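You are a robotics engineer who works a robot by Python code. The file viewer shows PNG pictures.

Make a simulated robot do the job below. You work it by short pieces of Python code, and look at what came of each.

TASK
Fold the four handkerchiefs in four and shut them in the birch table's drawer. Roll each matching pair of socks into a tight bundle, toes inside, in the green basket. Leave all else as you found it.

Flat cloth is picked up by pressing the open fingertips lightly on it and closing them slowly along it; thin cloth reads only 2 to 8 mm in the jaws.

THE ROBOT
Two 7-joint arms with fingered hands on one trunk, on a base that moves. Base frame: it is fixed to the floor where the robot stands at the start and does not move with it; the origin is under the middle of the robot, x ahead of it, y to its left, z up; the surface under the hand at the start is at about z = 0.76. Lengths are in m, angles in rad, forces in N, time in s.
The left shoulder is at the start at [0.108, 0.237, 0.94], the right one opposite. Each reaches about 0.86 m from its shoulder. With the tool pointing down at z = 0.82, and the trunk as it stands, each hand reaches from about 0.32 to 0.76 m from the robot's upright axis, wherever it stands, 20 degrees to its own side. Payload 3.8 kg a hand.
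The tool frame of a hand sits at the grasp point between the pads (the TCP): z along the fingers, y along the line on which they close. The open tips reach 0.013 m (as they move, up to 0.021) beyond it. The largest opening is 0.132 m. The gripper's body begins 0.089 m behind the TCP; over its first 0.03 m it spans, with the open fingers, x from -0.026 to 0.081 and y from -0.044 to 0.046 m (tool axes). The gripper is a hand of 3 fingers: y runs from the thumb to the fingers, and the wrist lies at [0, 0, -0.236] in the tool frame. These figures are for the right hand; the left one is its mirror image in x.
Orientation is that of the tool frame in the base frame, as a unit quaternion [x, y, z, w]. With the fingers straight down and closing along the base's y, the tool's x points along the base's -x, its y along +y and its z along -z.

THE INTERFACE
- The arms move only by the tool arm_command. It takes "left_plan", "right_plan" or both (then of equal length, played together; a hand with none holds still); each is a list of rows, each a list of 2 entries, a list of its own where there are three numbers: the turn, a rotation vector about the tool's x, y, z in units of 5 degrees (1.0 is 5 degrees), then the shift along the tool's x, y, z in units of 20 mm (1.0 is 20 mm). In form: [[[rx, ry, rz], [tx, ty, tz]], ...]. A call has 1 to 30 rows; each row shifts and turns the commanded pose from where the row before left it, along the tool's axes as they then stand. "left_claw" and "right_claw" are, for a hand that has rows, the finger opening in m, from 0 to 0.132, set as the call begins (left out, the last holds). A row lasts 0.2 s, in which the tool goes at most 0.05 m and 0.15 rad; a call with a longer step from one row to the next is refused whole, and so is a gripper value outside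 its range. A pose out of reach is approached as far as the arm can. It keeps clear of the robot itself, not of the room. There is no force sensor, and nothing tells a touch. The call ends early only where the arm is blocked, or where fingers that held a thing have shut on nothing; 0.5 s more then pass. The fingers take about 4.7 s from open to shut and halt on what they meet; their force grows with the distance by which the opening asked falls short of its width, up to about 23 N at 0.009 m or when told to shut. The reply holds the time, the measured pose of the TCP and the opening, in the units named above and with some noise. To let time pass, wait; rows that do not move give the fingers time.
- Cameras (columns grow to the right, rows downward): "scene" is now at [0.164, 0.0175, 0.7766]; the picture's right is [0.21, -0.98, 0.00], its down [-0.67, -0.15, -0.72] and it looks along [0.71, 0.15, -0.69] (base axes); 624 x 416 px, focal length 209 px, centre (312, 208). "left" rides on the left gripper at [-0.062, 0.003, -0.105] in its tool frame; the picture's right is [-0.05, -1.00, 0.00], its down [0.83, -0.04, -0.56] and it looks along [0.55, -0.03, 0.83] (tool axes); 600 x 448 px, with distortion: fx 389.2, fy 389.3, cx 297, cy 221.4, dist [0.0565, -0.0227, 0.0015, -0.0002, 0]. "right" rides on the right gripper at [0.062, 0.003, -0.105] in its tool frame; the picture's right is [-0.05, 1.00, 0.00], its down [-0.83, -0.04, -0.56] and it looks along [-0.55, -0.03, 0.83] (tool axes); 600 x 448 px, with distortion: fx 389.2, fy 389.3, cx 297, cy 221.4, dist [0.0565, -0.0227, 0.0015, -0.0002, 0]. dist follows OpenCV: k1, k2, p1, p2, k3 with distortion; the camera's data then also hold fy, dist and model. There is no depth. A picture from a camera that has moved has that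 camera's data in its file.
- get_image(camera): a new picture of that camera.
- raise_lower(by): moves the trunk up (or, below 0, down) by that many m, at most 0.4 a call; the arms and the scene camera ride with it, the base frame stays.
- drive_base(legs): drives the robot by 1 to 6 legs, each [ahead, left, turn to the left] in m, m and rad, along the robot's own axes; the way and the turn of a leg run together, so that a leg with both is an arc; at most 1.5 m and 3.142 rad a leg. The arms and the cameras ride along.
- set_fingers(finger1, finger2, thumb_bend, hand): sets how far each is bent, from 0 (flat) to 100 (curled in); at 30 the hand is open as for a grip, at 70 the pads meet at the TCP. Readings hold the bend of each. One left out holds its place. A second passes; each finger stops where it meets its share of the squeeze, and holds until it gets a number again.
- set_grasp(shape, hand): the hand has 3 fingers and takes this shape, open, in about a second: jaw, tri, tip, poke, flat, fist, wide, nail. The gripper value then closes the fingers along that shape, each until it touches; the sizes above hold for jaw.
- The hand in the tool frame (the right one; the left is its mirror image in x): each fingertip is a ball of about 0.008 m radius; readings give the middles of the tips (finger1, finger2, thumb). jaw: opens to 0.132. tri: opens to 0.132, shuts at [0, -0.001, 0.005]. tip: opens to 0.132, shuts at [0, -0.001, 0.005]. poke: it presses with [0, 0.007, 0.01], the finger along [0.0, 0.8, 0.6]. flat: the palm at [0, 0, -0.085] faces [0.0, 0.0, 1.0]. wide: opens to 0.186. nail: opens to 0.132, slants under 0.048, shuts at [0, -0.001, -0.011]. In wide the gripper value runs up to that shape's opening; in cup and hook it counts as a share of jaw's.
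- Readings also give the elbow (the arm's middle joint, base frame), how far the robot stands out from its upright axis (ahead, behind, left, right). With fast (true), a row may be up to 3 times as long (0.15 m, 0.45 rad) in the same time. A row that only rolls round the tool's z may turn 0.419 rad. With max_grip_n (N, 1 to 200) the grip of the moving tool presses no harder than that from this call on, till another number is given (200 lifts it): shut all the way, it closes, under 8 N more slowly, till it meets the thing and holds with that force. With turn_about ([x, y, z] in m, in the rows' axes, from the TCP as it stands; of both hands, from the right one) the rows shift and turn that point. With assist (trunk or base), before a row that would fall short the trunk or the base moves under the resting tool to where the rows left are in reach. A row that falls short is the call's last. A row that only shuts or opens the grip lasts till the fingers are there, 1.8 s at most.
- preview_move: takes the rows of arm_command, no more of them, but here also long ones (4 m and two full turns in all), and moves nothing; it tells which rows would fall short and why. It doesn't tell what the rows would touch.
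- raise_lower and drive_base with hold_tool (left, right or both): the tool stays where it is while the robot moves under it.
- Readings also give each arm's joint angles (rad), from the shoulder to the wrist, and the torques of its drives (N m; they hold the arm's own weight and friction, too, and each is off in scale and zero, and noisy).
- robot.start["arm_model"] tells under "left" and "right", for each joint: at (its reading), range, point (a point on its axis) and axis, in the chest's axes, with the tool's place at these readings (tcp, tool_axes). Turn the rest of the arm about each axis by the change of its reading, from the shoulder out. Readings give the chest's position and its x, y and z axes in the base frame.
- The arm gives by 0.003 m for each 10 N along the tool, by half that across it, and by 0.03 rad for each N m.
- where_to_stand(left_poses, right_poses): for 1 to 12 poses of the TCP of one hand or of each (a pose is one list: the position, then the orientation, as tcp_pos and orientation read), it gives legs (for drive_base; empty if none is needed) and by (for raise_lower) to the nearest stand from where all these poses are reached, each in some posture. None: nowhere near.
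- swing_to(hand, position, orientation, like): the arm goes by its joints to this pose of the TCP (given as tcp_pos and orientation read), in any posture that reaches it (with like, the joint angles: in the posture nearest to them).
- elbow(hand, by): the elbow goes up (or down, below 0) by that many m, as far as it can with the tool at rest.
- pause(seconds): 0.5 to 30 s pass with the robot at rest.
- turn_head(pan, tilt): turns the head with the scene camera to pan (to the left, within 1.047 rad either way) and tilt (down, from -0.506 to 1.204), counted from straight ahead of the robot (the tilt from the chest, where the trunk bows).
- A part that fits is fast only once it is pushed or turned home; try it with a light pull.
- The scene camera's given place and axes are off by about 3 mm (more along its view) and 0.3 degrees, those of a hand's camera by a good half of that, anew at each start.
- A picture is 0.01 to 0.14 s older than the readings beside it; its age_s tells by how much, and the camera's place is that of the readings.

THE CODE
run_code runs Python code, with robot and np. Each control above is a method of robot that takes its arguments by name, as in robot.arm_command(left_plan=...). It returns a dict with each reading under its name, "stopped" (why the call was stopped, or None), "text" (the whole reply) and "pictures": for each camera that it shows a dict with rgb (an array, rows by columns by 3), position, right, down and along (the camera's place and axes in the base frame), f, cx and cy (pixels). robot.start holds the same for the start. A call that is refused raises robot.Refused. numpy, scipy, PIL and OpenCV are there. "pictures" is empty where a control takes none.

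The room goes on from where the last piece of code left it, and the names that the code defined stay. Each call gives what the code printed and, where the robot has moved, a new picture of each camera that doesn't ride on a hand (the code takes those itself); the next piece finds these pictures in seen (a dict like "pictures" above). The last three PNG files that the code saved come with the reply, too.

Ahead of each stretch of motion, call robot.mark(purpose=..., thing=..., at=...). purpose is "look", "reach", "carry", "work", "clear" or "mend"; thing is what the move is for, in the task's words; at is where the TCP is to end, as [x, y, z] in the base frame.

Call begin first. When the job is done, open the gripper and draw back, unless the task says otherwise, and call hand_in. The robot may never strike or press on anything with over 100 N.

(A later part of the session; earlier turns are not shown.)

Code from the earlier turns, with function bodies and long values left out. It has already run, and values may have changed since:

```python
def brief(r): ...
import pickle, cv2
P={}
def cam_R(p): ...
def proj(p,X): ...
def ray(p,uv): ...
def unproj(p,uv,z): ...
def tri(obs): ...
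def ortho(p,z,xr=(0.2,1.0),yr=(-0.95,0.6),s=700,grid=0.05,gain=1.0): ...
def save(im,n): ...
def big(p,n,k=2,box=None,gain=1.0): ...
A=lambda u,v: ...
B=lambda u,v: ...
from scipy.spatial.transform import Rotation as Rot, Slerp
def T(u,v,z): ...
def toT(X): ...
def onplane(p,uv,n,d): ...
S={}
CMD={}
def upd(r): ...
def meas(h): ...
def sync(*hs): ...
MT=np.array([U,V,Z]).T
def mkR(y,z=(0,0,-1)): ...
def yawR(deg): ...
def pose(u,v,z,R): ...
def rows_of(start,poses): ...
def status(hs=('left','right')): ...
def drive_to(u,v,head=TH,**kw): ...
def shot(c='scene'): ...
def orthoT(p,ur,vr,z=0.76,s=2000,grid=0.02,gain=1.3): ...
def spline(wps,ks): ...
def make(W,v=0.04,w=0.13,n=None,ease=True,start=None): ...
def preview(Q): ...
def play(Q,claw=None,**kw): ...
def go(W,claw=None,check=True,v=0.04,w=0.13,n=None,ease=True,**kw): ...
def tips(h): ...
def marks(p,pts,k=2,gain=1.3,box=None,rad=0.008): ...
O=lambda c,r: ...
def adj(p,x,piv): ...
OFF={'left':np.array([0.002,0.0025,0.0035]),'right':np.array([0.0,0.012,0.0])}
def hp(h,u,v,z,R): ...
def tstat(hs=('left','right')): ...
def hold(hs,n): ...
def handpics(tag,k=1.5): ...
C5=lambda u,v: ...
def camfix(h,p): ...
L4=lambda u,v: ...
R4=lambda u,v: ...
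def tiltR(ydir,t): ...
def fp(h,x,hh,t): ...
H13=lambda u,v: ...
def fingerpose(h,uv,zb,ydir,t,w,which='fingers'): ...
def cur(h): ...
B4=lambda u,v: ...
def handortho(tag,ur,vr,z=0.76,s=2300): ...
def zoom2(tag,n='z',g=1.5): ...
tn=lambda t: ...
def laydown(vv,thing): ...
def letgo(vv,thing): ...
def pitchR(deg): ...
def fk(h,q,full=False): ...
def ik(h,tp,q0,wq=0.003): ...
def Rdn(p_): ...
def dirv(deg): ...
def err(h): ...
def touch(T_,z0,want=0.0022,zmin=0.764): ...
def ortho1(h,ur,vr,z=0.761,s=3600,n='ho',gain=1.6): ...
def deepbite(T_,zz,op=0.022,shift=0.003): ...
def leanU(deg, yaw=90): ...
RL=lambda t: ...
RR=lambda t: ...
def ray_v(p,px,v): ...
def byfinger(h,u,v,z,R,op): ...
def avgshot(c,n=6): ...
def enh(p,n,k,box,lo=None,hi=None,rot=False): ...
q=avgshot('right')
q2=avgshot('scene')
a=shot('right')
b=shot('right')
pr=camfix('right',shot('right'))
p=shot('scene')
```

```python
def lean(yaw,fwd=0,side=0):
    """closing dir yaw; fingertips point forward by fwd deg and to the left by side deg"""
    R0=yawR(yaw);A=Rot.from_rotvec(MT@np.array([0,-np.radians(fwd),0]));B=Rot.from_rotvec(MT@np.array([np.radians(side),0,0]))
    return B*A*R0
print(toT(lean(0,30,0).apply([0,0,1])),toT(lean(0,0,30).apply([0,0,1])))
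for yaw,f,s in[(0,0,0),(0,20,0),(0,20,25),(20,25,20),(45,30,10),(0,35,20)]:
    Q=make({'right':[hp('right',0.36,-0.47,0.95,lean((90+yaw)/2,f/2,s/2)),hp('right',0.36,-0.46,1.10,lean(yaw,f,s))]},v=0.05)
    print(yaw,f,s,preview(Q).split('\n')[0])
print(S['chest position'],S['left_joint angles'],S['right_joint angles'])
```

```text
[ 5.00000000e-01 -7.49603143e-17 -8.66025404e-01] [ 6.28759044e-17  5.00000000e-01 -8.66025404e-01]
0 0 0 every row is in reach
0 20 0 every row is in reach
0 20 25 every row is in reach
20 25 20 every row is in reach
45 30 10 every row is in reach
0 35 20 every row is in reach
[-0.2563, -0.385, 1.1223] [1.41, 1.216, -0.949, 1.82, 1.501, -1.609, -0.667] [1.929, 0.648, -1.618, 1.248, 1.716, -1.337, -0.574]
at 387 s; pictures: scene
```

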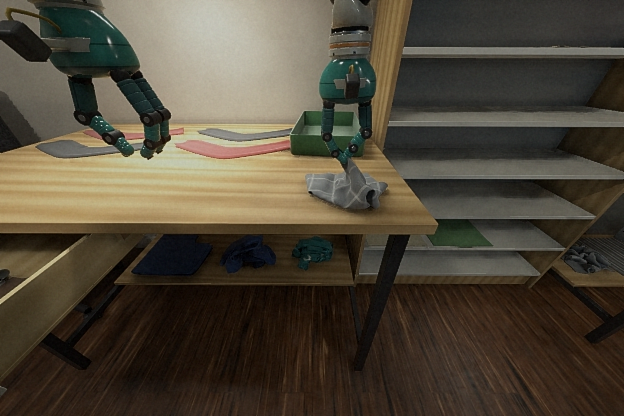

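```python
robot.mark(purpose='mend',thing='grey handkerchief',at=T(0.37,-0.46,1.09).tolist())
go({'right':[hp('right',0.363,-0.474,0.90,lean(78,0,0)),hp('right',0.367,-0.467,0.99,lean(48,4,5)),hp('right',0.37,-0.46,1.09,lean(15,8,12))]},v=0.018,w=0.1)
tstat(['right'])
pr=camfix('right',shot('right'));big(pr,'g',2,None,1.8)
p=avgshot('scene');big(p,'sc',6,(250,0,430,220),1.5)
```

```text
right true uvz [ 0.3706 -0.4591  1.0892] err [ 0.6  0.9 -0.8] rot err [-0.2 -0.3 -0.2] open 0.0 tips [[12.7, 2.9, 5.7], [-11.3, 2.9, 6.2], [0.0, -3.8, 4.8]] tq [15.31, 3.56, 6.58, -2.33, -0.05, 0.14, -0.01]
at 392 s; pictures: scene, g.png, sc.png
```

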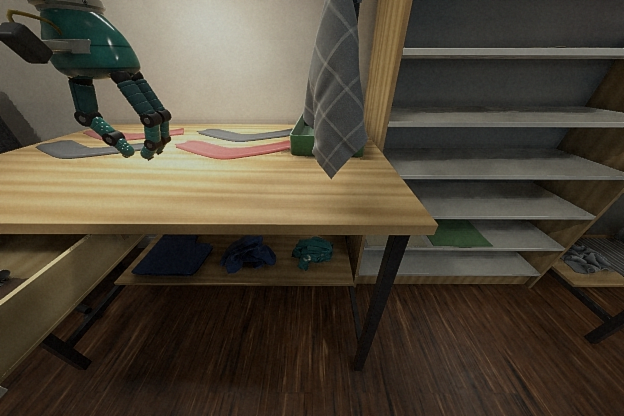

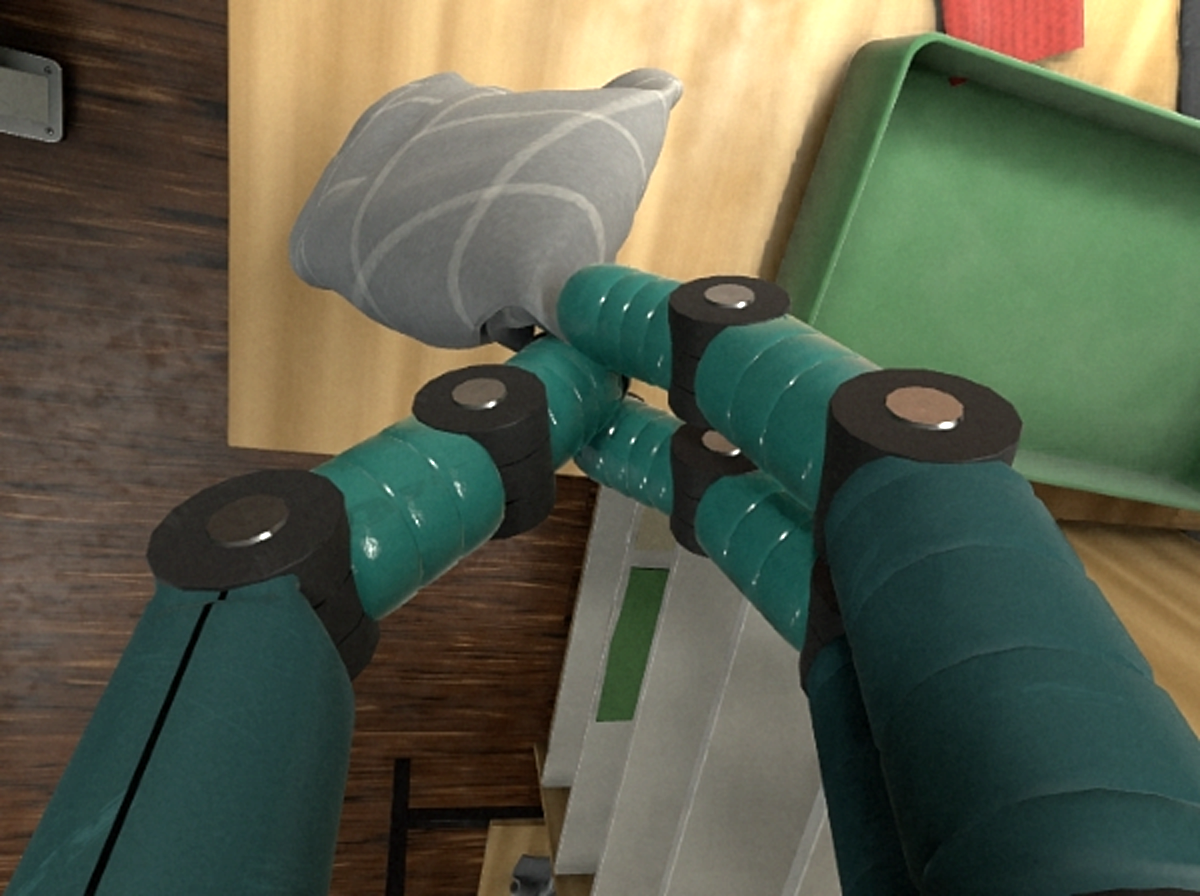

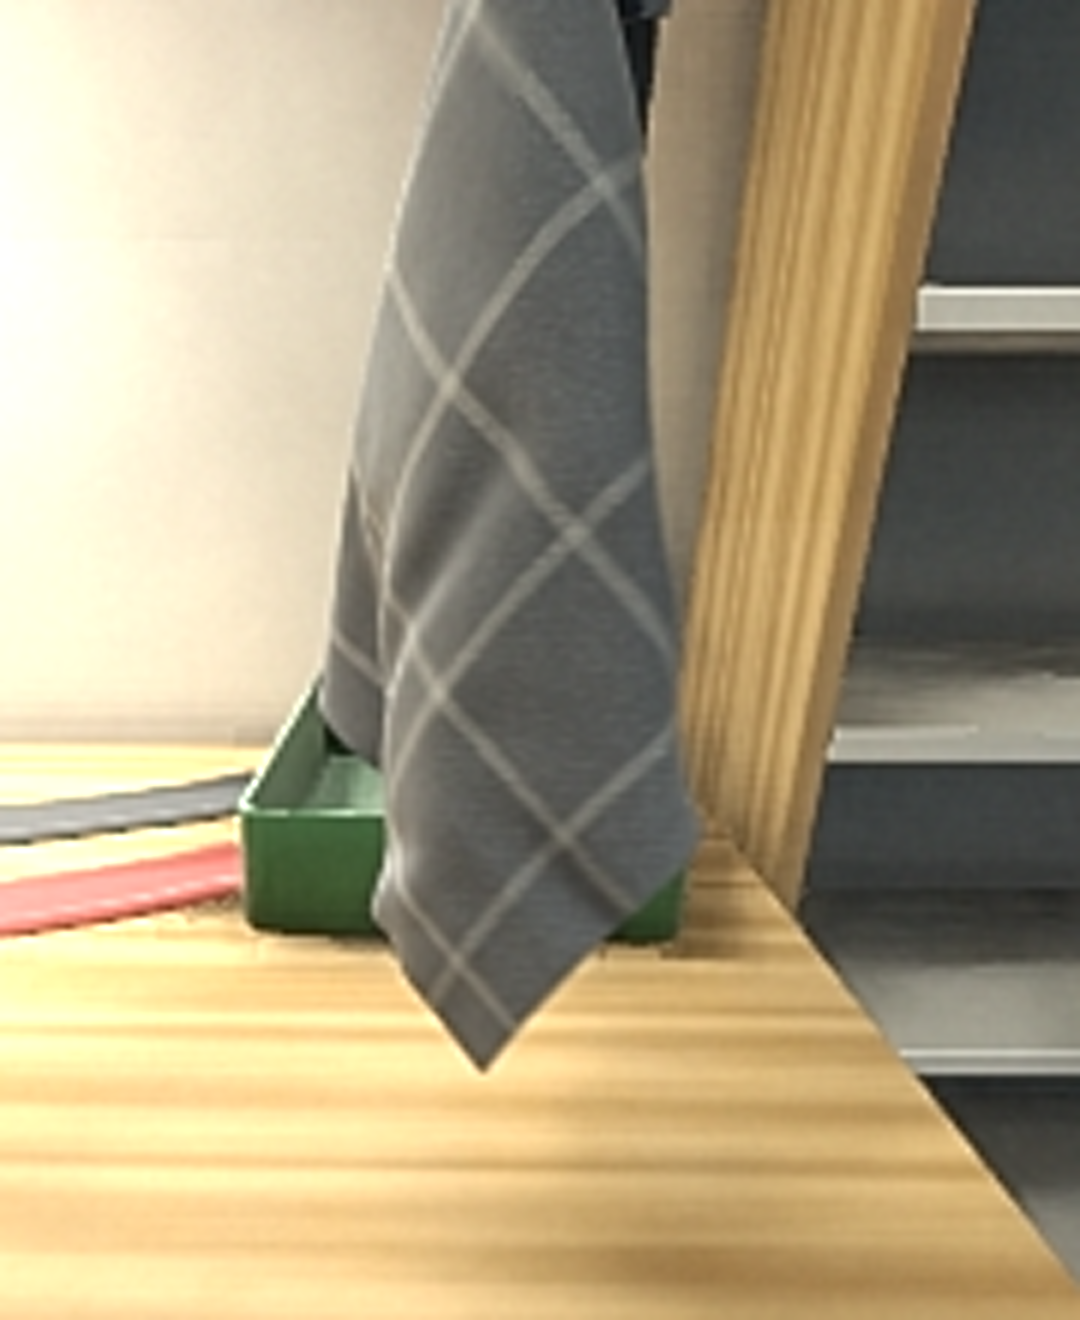

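```python
def ray_u(p,px,u):
    d=toT(ray(p,px)[0]);o=toT(p['position']);return o+d*(u-o[0])/d[0]
g=toT(tips('right').mean(0))+OFF['right'];print('grip',g)
S_=lambda x,y:np.array([250+x/6-0.42,y/6-0.42])
im=cv2.resize(np.clip(pr['rgb']*1.8,0,255).astype(np.uint8),None,fx=4,fy=4,interpolation=cv2.INTER_CUBIC)
for nme,px,col in[('D',S_(483,1073),(255,0,0)),('lb',S_(375,910),(0,255,0)),('rb',S_(700,835),(0,0,255)),('x1',S_(458,968),(255,255,0)),('x2',S_(567,840),(255,0,255)),('x3',S_(437,693),(0,255,255)),('x4',S_(573,535),(255,128,0))]:
    out=[]
    for u in np.arange(0.28,0.40,0.02):
        X=ray_u(p,px,u);q=proj(pr,T(*X))[0];out.append((X.round(3).tolist(),round(float(np.linalg.norm(X-g)),3)))
        cv2.circle(im,(int(q[0]*4+2),int(q[1]*4+2)),4,col,-1)
    print(nme,out)
save(np.ascontiguousarray(im[50:800,450:1500]),'e')
```

```text
grip [ 0.37190121 -0.45742552  1.08400865]
D [([0.28, -0.447, 0.825], 0.275), ([0.3, -0.449, 0.816], 0.278), ([0.32, -0.45, 0.806], 0.283), ([0.34, -0.452, 0.796], 0.29), ([0.36, -0.454, 0.786], 0.299), ([0.38, -0.456, 0.776], 0.308)]
lb [([0.28, -0.418, 0.87], 0.236), ([0.3, -0.418, 0.863], 0.236), ([0.32, -0.418, 0.856], 0.237), ([0.34, -0.417, 0.849], 0.24), ([0.36, -0.417, 0.842], 0.246), ([0.38, -0.417, 0.835], 0.252)]
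rb [([0.28, -0.496, 0.889], 0.219), ([0.3, -0.501, 0.883], 0.218), ([0.32, -0.506, 0.877], 0.219), ([0.34, -0.511, 0.871], 0.222), ([0.36, -0.516, 0.866], 0.226), ([0.38, -0.521, 0.86], 0.233)]
x1 [([0.28, -0.439, 0.855], 0.247), ([0.3, -0.44, 0.847], 0.248), ([0.32, -0.442, 0.839], 0.251), ([0.34, -0.443, 0.831], 0.255), ([0.36, -0.444, 0.823], 0.262), ([0.38, -0.445, 0.815], 0.269)]
x2 [([0.28, -0.464, 0.887], 0.217), ([0.3, -0.467, 0.882], 0.215), ([0.32, -0.47, 0.876], 0.215), ([0.34, -0.473, 0.87], 0.217), ([0.36, -0.476, 0.864], 0.221), ([0.38, -0.478, 0.858], 0.227)]
x3 [([0.28, -0.432, 0.92], 0.19), ([0.3, -0.433, 0.917], 0.184), ([0.32, -0.433, 0.913], 0.18), ([0.34, -0.434, 0.909], 0.179), ([0.36, -0.435, 0.905], 0.18), ([0.38, -0.436, 0.902], 0.184)]
x4 [([0.28, -0.46, 0.951], 0.161), ([0.3, -0.462, 0.95], 0.152), ([0.32, -0.465, 0.948], 0.146), ([0.34, -0.468, 0.946], 0.142), ([0.36, -0.47, 0.945], 0.14), ([0.38, -0.473, 0.943], 0.142)]
at 392 s; pictures: e.png
```

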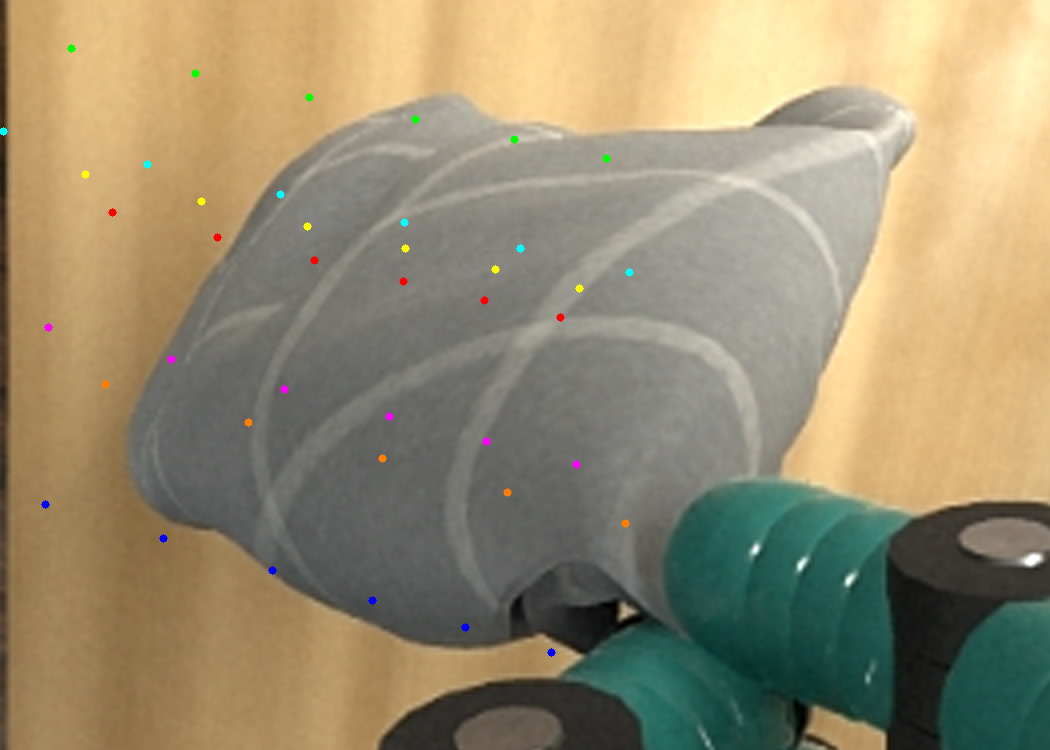

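```python
def horiz(az,el,ysign=1):
    """fingers point along azimuth az (table frame), elevation el; y horizontal, 90 deg to the left of az (ysign=1) or right"""
    a=np.radians(az);e=np.radians(el);z=np.array([np.cos(a)*np.cos(e),np.sin(a)*np.cos(e),np.sin(e)])
    return mkR(ysign*np.array([-np.sin(a),np.cos(a),0]),z)
Rh=horiz(-74,4)
Dg=np.array([0.335,-0.447,0.865]);zh=toT(Rh.apply([0,0,1]))
pre=Dg-0.075*zh
R0=CMD['left'][1];mid=R0*Rot.from_rotvec(0.55*(R0.inv()*Rh).as_rotvec())
W={'left':[hp('left',0.295,-0.27,0.885,mid),hp('left',*pre,Rh)],
   'right':[hp('right',0.37,-0.44,1.112,lean(38,8,12)),hp('right',0.37,-0.42,1.13,lean(60,8,12))]}
Q=make(W,v=0.04,w=0.14);print(len(Q['left']));t=preview(Q);print(t)
q=np.array(S['left_joint angles'])
for x in Q['left'][::3]+[Q['left'][-1]]:
    o=ik('left',x,q);q=o[0] if isinstance(o,tuple) else o;print(np.round(q,2))
```

```text
19
every row is in reach
left fingertips at the last pose, as now bent (base frame): [[0.265, -0.425, 0.869], [0.265, -0.427, 0.845], [0.228, -0.429, 0.857]]
right fingertips at the last pose, as now bent (base frame): [[0.288, -0.475, 1.125], [0.306, -0.491, 1.125], [0.293, -0.488, 1.124]]
[ 1.41  1.21 -0.95  1.8   1.53 -1.61 -0.66]
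[ 1.37  1.15 -0.87  1.61  1.76 -1.59 -0.59]
[ 1.29  1.09 -0.79  1.46  1.98 -1.52 -0.48]
[ 1.16  1.04 -0.72  1.4   2.17 -1.39 -0.37]
[ 1.01  0.96 -0.64  1.42  2.33 -1.18 -0.26]
[ 0.84  0.83 -0.57  1.47  2.44 -0.93 -0.19]
[ 0.73  0.7  -0.53  1.51  2.51 -0.74 -0.18]
[ 0.73  0.7  -0.53  1.51  2.51 -0.74 -0.18]
at 393 s; pictures: scene
```

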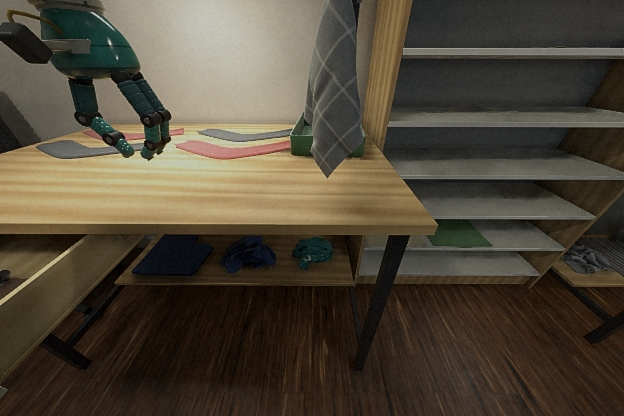

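```python
robot.mark(purpose='mend',thing='grey handkerchief',at=T(*pre).tolist())
play(Q,claw={'left':0.055})
pl=camfix('left',shot('left'));p=shot('scene');tstat();print(toT(S['left_elbow']))
big(pl,'g',2,None,1.5);big(p,'sc',6,(220,0,420,200),1.5)
```

```text
left true uvz [ 0.3152 -0.374   0.8606] err [0.8 1.1 0.8] rot err [ 0.1  0.1 -0.2] open 0.0542 tips [[-12.0, 35.2, 5.5], [12.9, 34.9, 5.3], [-0.7, -37.0, 4.5]] tq [8.94, 4.36, 4.56, 5.2, 0.59, -0.19, 0.08]
right true uvz [ 0.3701 -0.4194  1.1302] err [0.1 0.6 0.2] rot err [-0.1 -0.1  0. ] open 0.0 tips [[11.7, 1.7, 5.2], [-12.1, 4.1, 6.3], [-0.1, -4.2, 3.8]] tq [15.01, 3.46, 5.21, -1.75, -0.02, 0.25, -0.12]
[-0.01899223 -0.01927992  0.8709    ]
at 397 s; pictures: scene, g.png, sc.png
```

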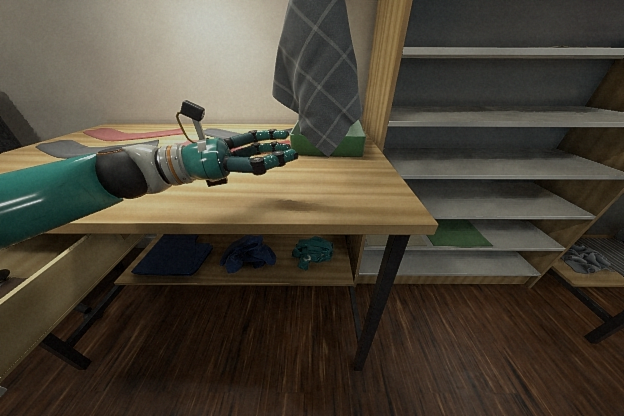

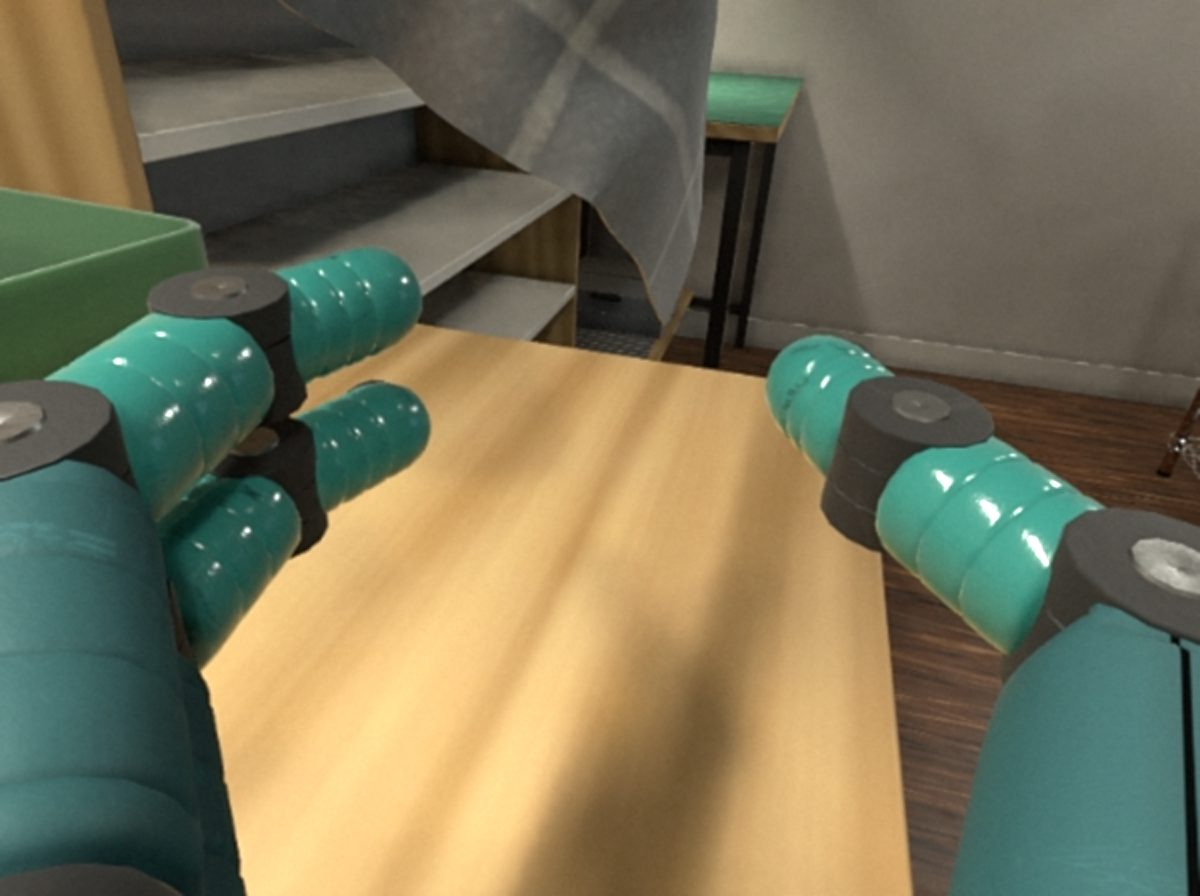

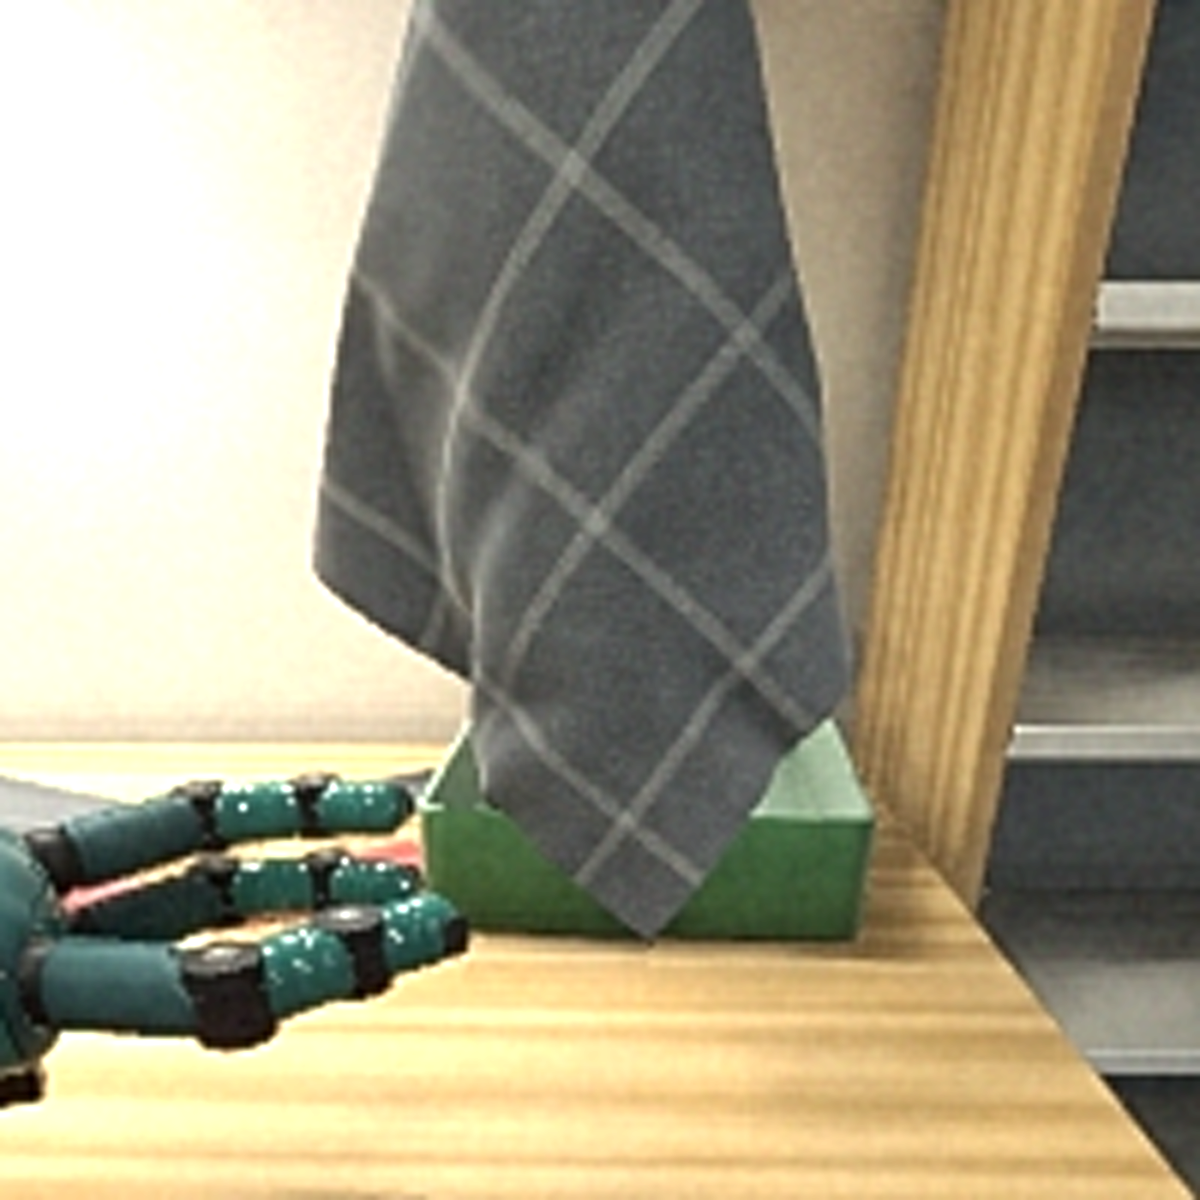

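```python
S_=lambda x,y:np.array([220+x/6-0.42,y/6-0.42]);L_=lambda x,y:np.array([x/2-.25,y/2-.25])
for n,a,b in[('D',(650,945),(665,328)),('lb',(483,800),(580,197)),('x1',(625,820),(690,185))]:
    X,e=tri([(p,S_(*a)),(pl,L_(*b))]);print(n,toT(X).round(4),e)
pl2=camfix('left',shot('left'));p2=shot('scene')
big(pl2,'g',2,None,1.5);big(p2,'sc',6,(220,0,420,200),1.5)
```

```text
D [ 0.3166 -0.4445  0.8464] [array([ 0. , -0.1]), array([0. , 0.2])]
lb [ 0.3259 -0.3981  0.8845] [array([ 0.1, -0.6]), array([0.4, 2.7])]
x1 [ 0.3133 -0.4361  0.8818] [array([-0.,  0.]), array([-0. , -0.1])]
at 397 s; pictures: g.png, sc.png
```

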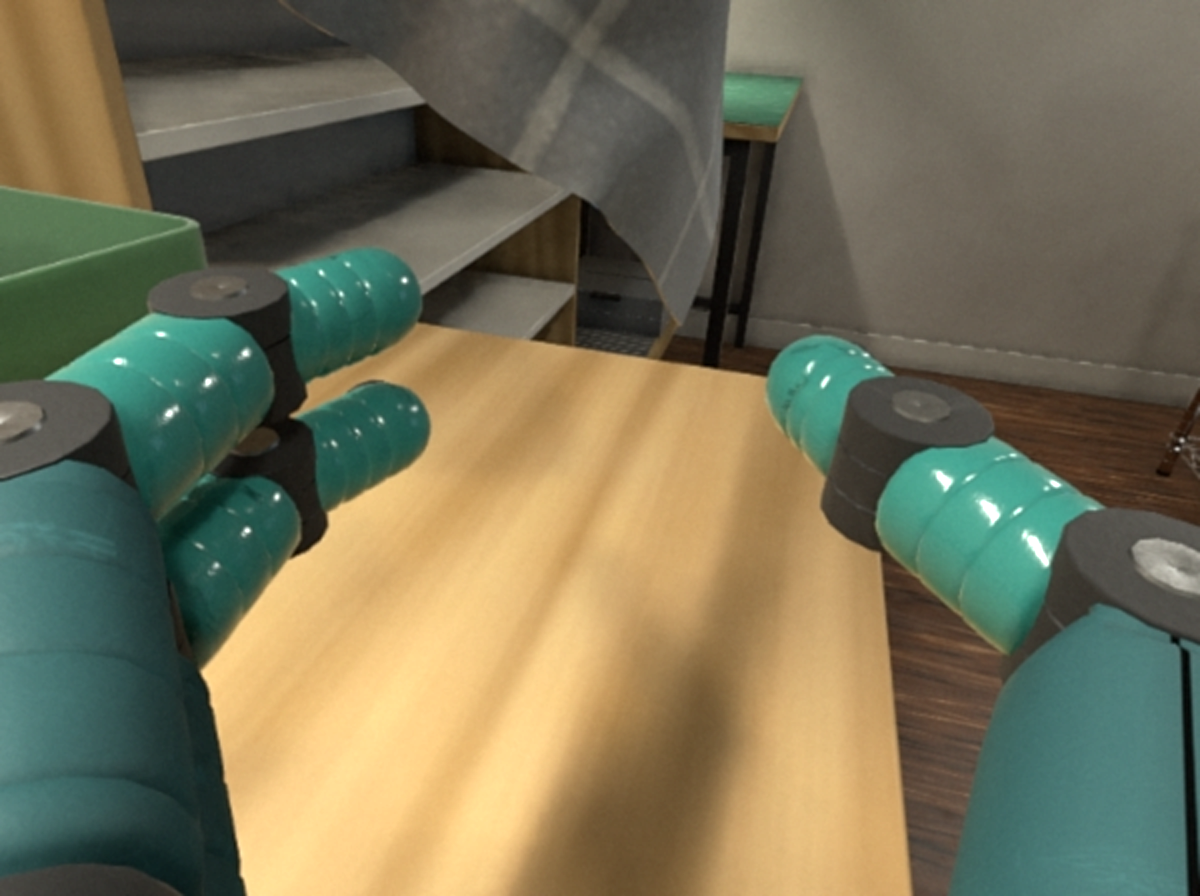

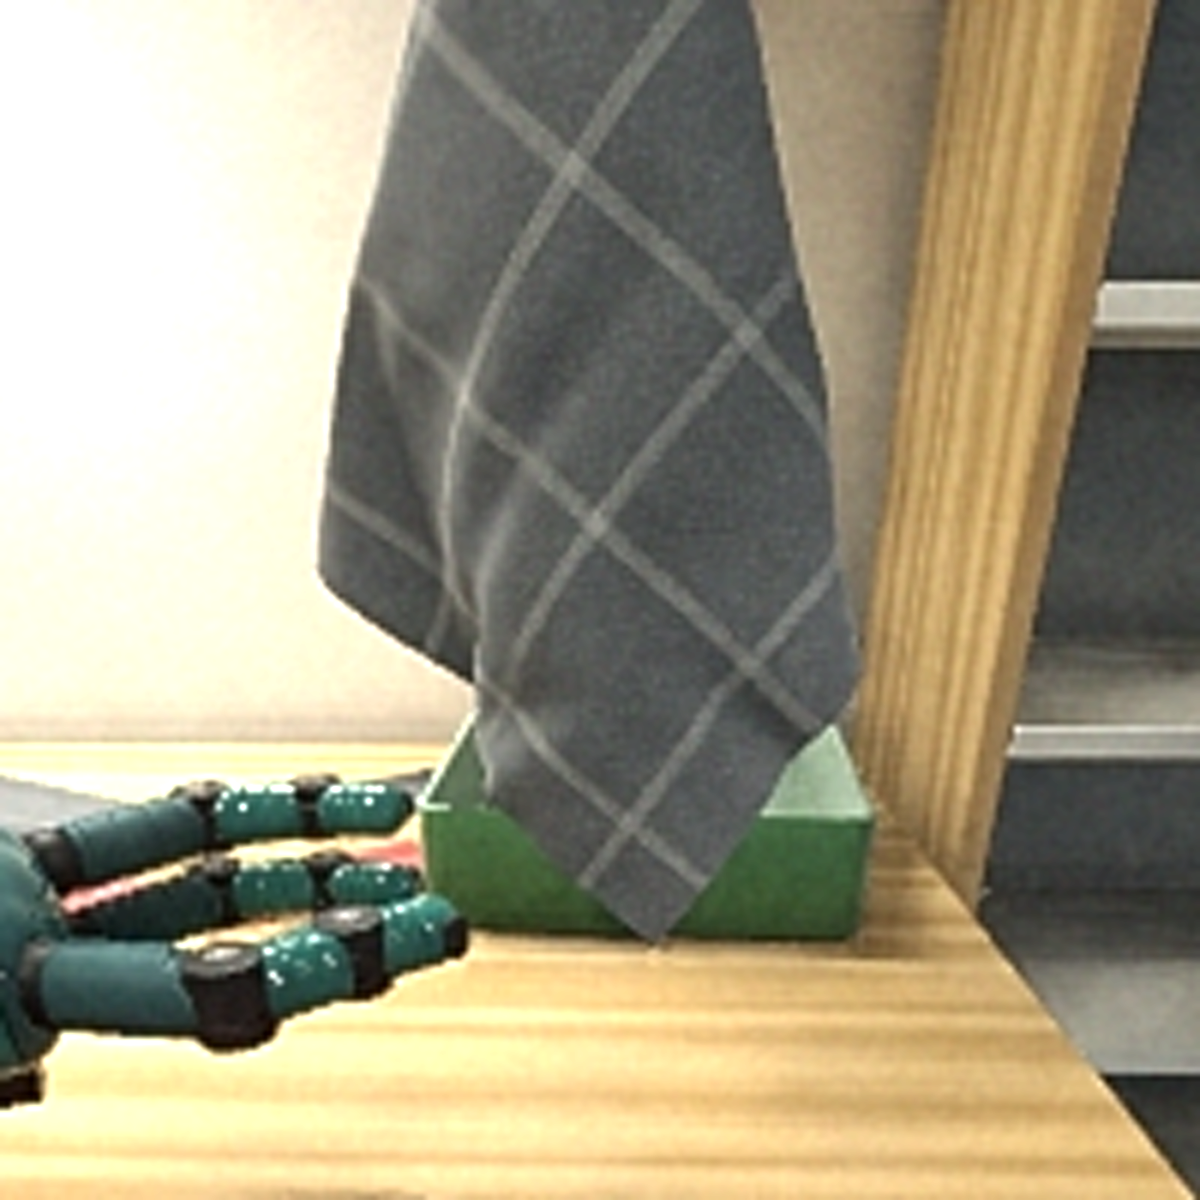

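```python
Rh2=horiz(-80,6)
robot.mark(purpose='mend',thing='grey handkerchief',at=T(0.3135,-0.435,0.874).tolist())
go({'left':[hp('left',0.3135,-0.41,0.868,Rh2),hp('left',0.3135,-0.435,0.874,Rh2)]},v=0.02,check=False)
a=shot('left')
play(hold(['left'],10),claw={'left':0.002})
b=shot('left');tstat()
save(np.clip(cv2.resize(np.hstack([a['rgb'],b['rgb']]),None,fx=1.3,fy=1.3,interpolation=cv2.INTER_CUBIC)*1.6,0,255).astype(np.uint8),'bite')
big(shot('scene'),'sc',6,(220,0,420,200),1.5)
```

```text
left true uvz [ 0.3141 -0.434   0.8747] err [0.6 1.  0.7] rot err [ 0.   0.1 -0.1] open 0.0 tips [[-12.1, 2.9, 5.9], [12.1, 5.3, 5.9], [-0.3, -5.4, 4.2]] tq [10.78, 3.82, 4.3, 5.63, 0.7, -0.1, 0.05]
right true uvz [ 0.3702 -0.4193  1.1295] err [ 0.2  0.7 -0.5] rot err [-0.1 -0.2  0.1] open 0.0 tips [[11.7, 1.7, 5.2], [-12.1, 4.1, 6.3], [-0.1, -4.2, 3.8]] tq [15.24, 4.21, 5.57, -1.54, 0.0, 0.15, 0.02]
at 404 s; pictures: scene, bite.png, sc.png
```

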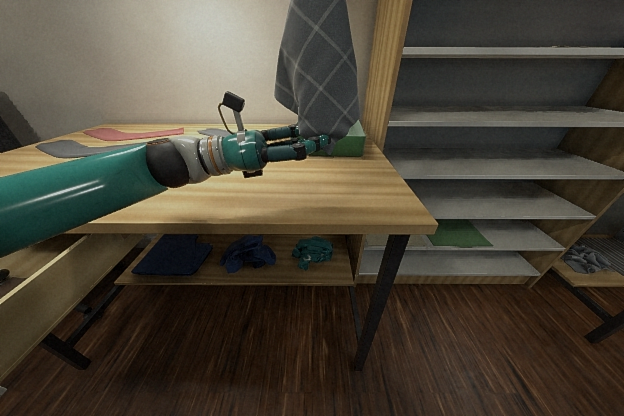

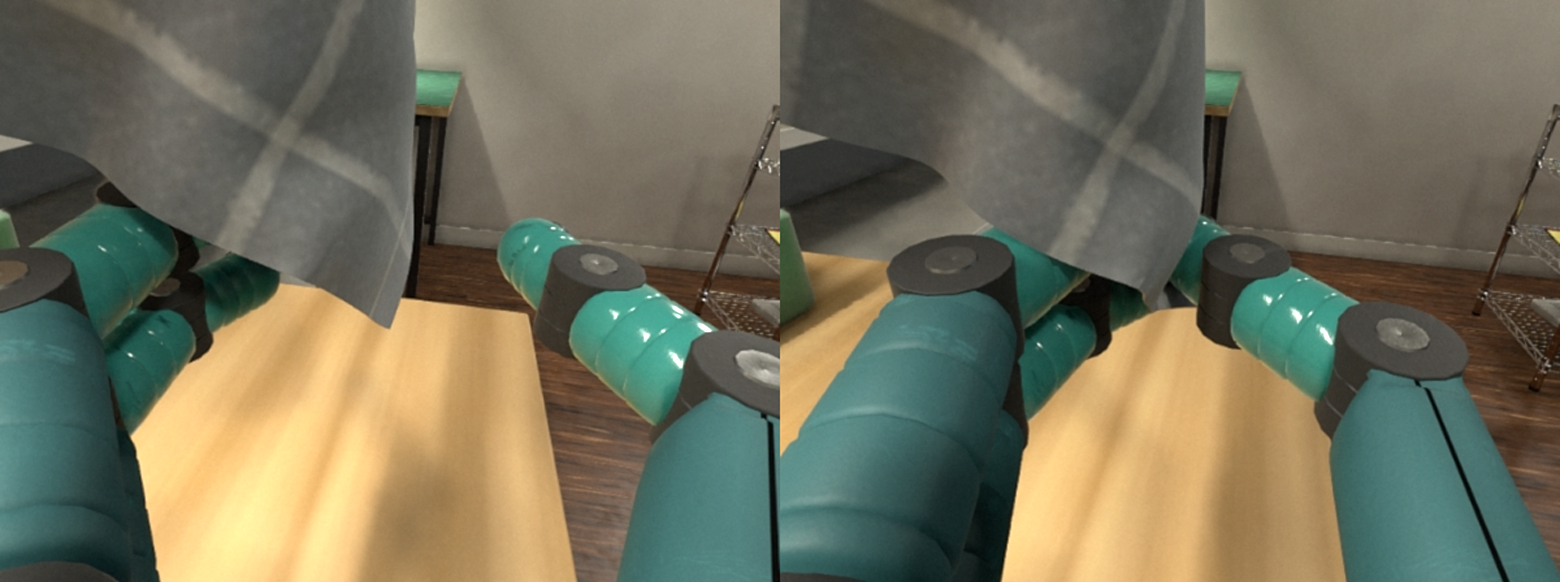

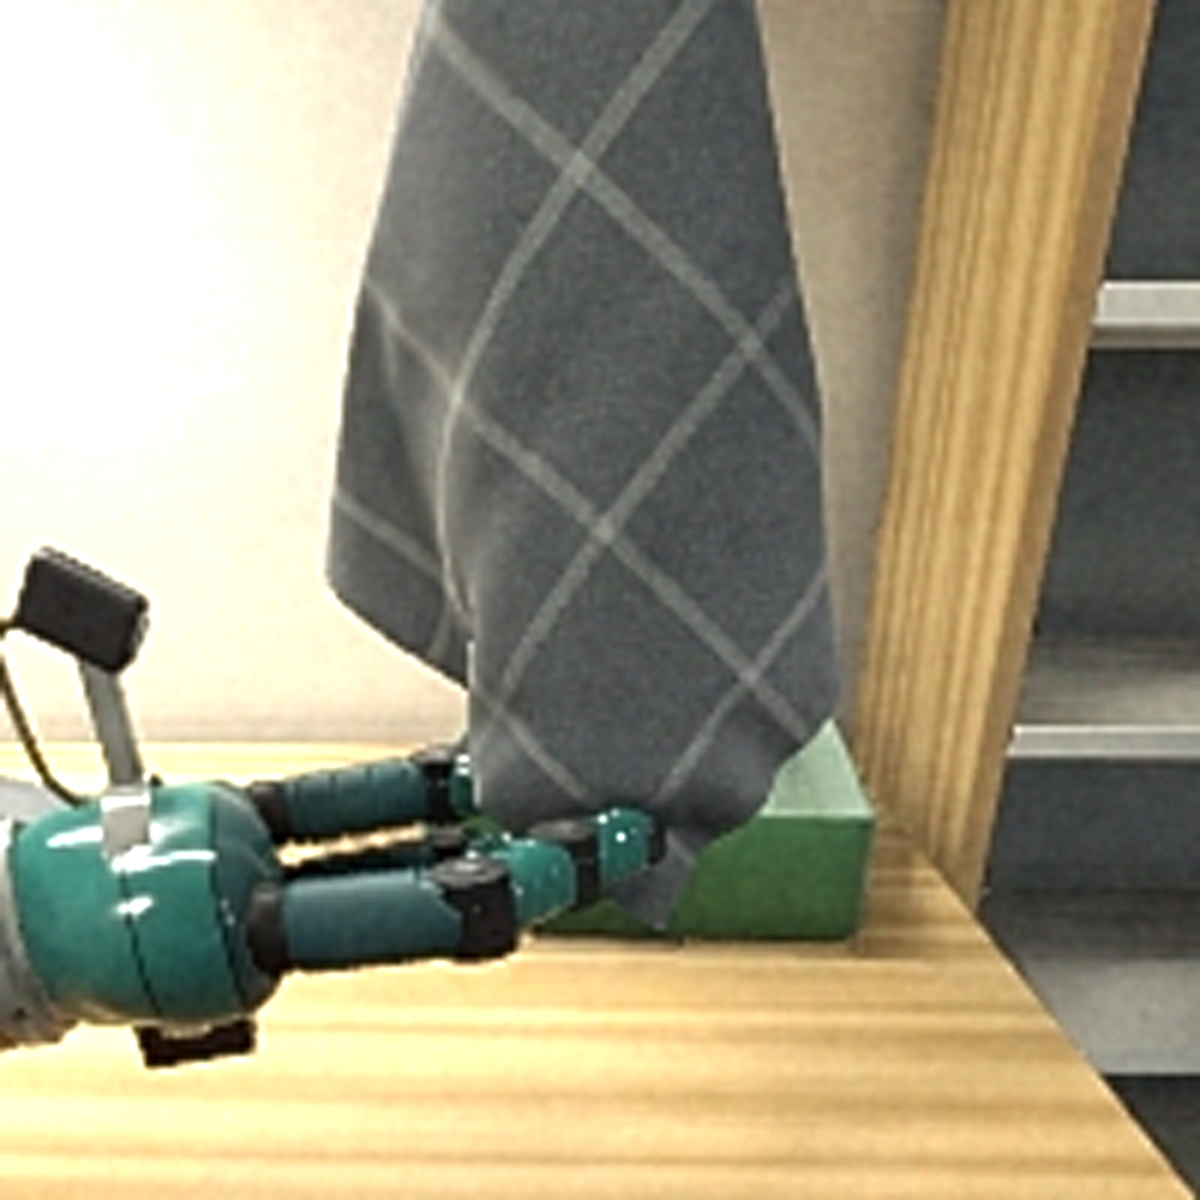

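```python
def sl(R0,R1,s): return R0*Rot.from_rotvec(s*(R0.inv()*R1).as_rotvec())
RLe=lean(0,8,0);RRe=horiz(76,-5,-1)
R0l=CMD['left'][1];R0r=CMD['right'][1]
Lp=[(0.33,-0.37,0.92),(0.345,-0.33,1.0),(0.355,-0.34,1.07),(0.36,-0.37,1.115)]
Rp=[(0.37,-0.50,1.10),(0.365,-0.555,1.03),(0.35,-0.54,0.955),(0.335,-0.51,0.915)]
W={'left':[hp('left',*x,sl(R0l,RLe,s)) for x,s in zip(Lp,(0.15,0.45,0.78,1))],'right':[hp('right',*x,sl(R0r,RRe,s)) for x,s in zip(Rp,(0.25,0.55,0.82,1))]}
Q=make(W,v=0.022,w=0.11);print(len(Q['left']),[round(np.linalg.norm(a[0]-b[0]),3) for a,b in zip(Q['left'],Q['right'])]);t=preview(Q);print(t)
if 'every row is in reach' in t:
    robot.mark(purpose='mend',thing='grey handkerchief',at=T(*Lp[-1]).tolist())
    play(Q);tstat()
    big(shot('scene'),'sc',4,(160,0,480,220),1.5)
    big(shot('right'),'g',1.5,None,1.5)
```

```text
20 [np.float64(0.262), np.float64(0.254), np.float64(0.245), np.float64(0.239), np.float64(0.235), np.float64(0.232), np.float64(0.232), np.float64(0.234), np.float64(0.238), np.float64(0.239), np.float64(0.235), np.float64(0.233), np.float64(0.232), np.float64(0.232), np.float64(0.235), np.float64(0.239), np.float64(0.242), np.float64(0.244), np.float64(0.246), np.float64(0.248)]
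every row is in reach
left fingertips at the last pose, as now bent (base frame): [[0.294, -0.438, 1.107], [0.299, -0.414, 1.107], [0.288, -0.425, 1.107]]
right fingertips at the last pose, as now bent (base frame): [[0.25, -0.564, 0.926], [0.251, -0.567, 0.902], [0.243, -0.564, 0.914]]
left true uvz [ 0.3605 -0.3686  1.1149] err [ 0.5  1.4 -0.1] rot err [ 0.   0.  -0.2] open 0.0 tips [[-11.5, 4.1, 6.8], [11.7, 4.1, 5.8], [0.4, -2.7, 2.7]] tq [16.52, 3.94, 5.31, -0.46, -0.04, 0.02, 0.09]
right true uvz [ 0.3352 -0.5095  0.914 ] err [ 0.2  0.5 -1. ] rot err [-0.3  0.  -0. ] open 0.0 tips [[11.7, 1.7, 5.2], [-11.9, 2.4, 6.1], [-0.1, -4.2, 3.8]] tq [11.34, 8.46, 6.02, 3.44, 0.68, 0.18, 0.12]
at 412 s; pictures: scene, sc.png, g.png
```

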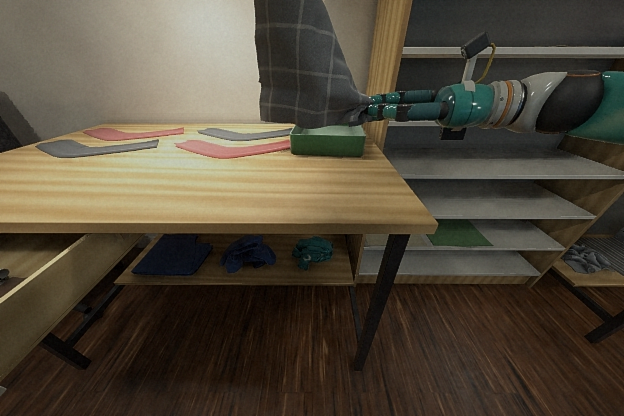

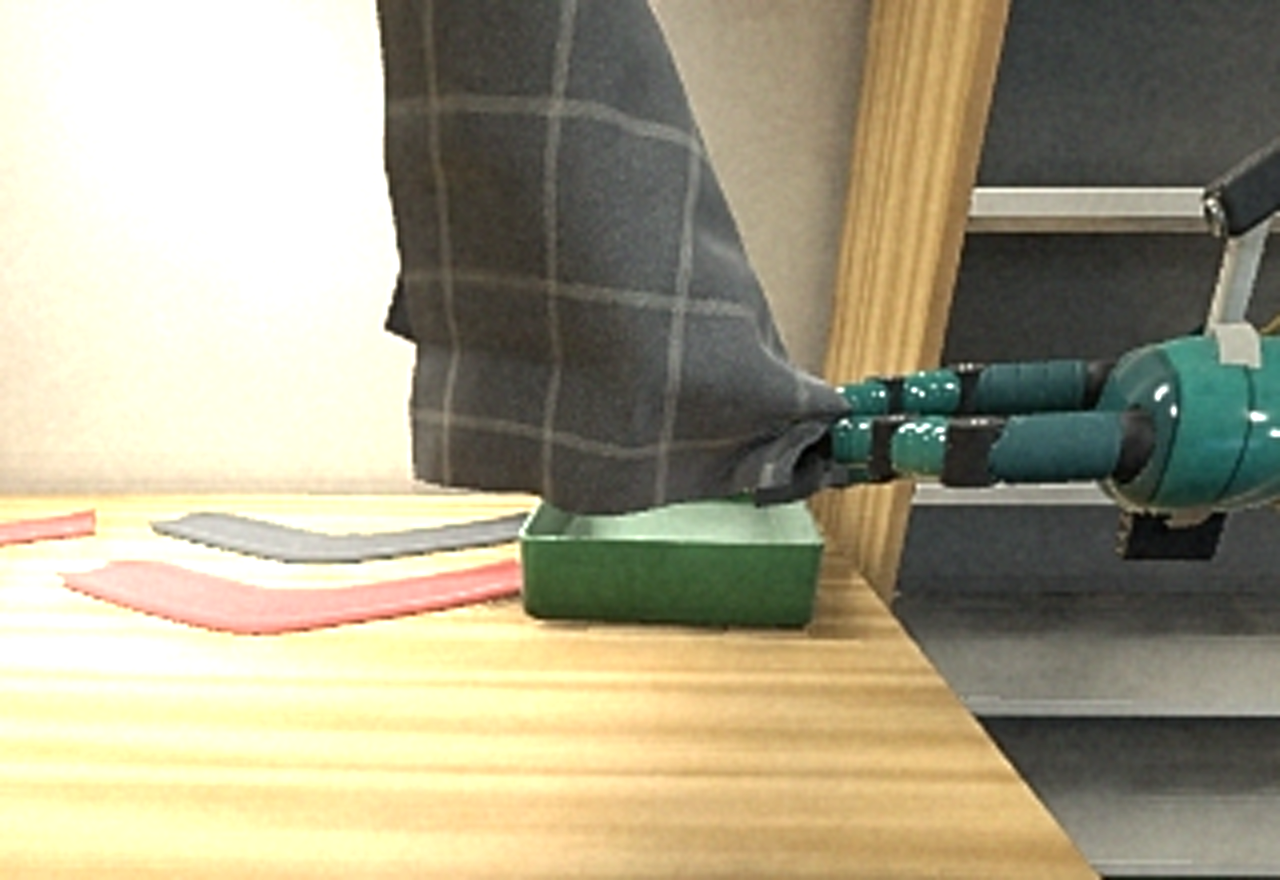

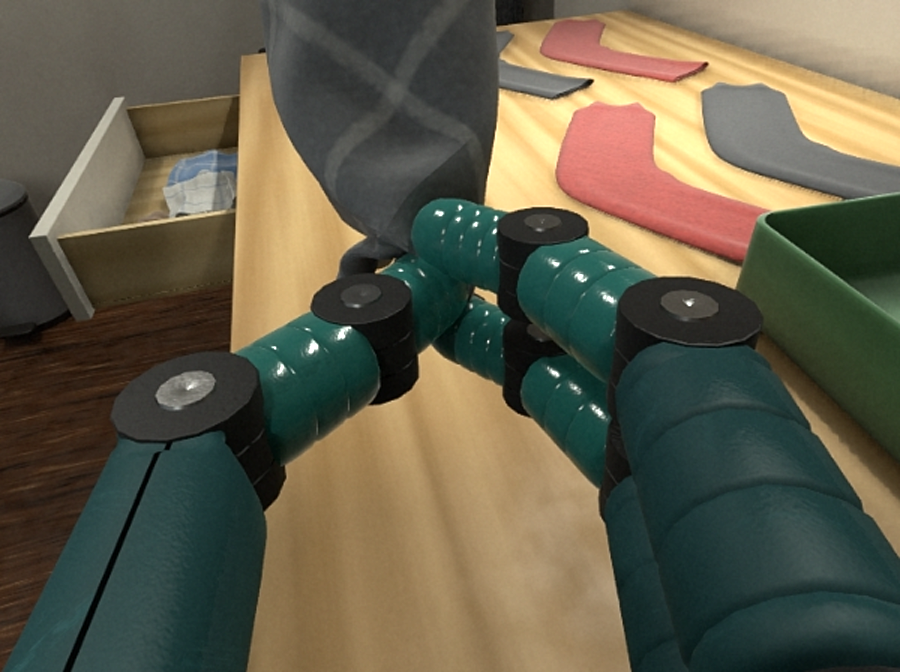

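```python
robot.mark(purpose='mend',thing='grey handkerchief',at=T(0.315,-0.51,0.89).tolist())
go({'right':[hp('right',0.32,-0.515,0.90,RRe)]},n=8,claw={'right':0.04},check=False)
tstat()
p=avgshot('scene',3);big(p,'sc',5,(200,0,440,220),1.6)
pl=camfix('left',shot('left'));pr=camfix('right',shot('right'))
big(pl,'l',2,None,1.6);big(pr,'g',2,None,1.6)
```

```text
left true uvz [ 0.3603 -0.3689  1.1151] err [0.3 1.1 0.1] rot err [-0.1 -0.1 -0.2] open 0.0 tips [[-11.5, 4.1, 6.8], [11.7, 4.1, 5.8], [0.4, -2.7, 2.7]] tq [15.97, 3.78, 5.12, -0.74, -0.02, 0.06, 0.03]
right true uvz [ 0.3199 -0.5147  0.8998] err [-0.1  0.3 -0.2] rot err [-0.1  0.1 -0.1] open 0.0408 tips [[11.7, 28.2, 4.9], [-11.6, 27.9, 4.8], [0.2, -29.1, 4.5]] tq [9.91, 8.01, 6.18, 3.55, 0.61, 0.13, -0.01]
at 415 s; pictures: scene, sc.png, l.png, g.png
```

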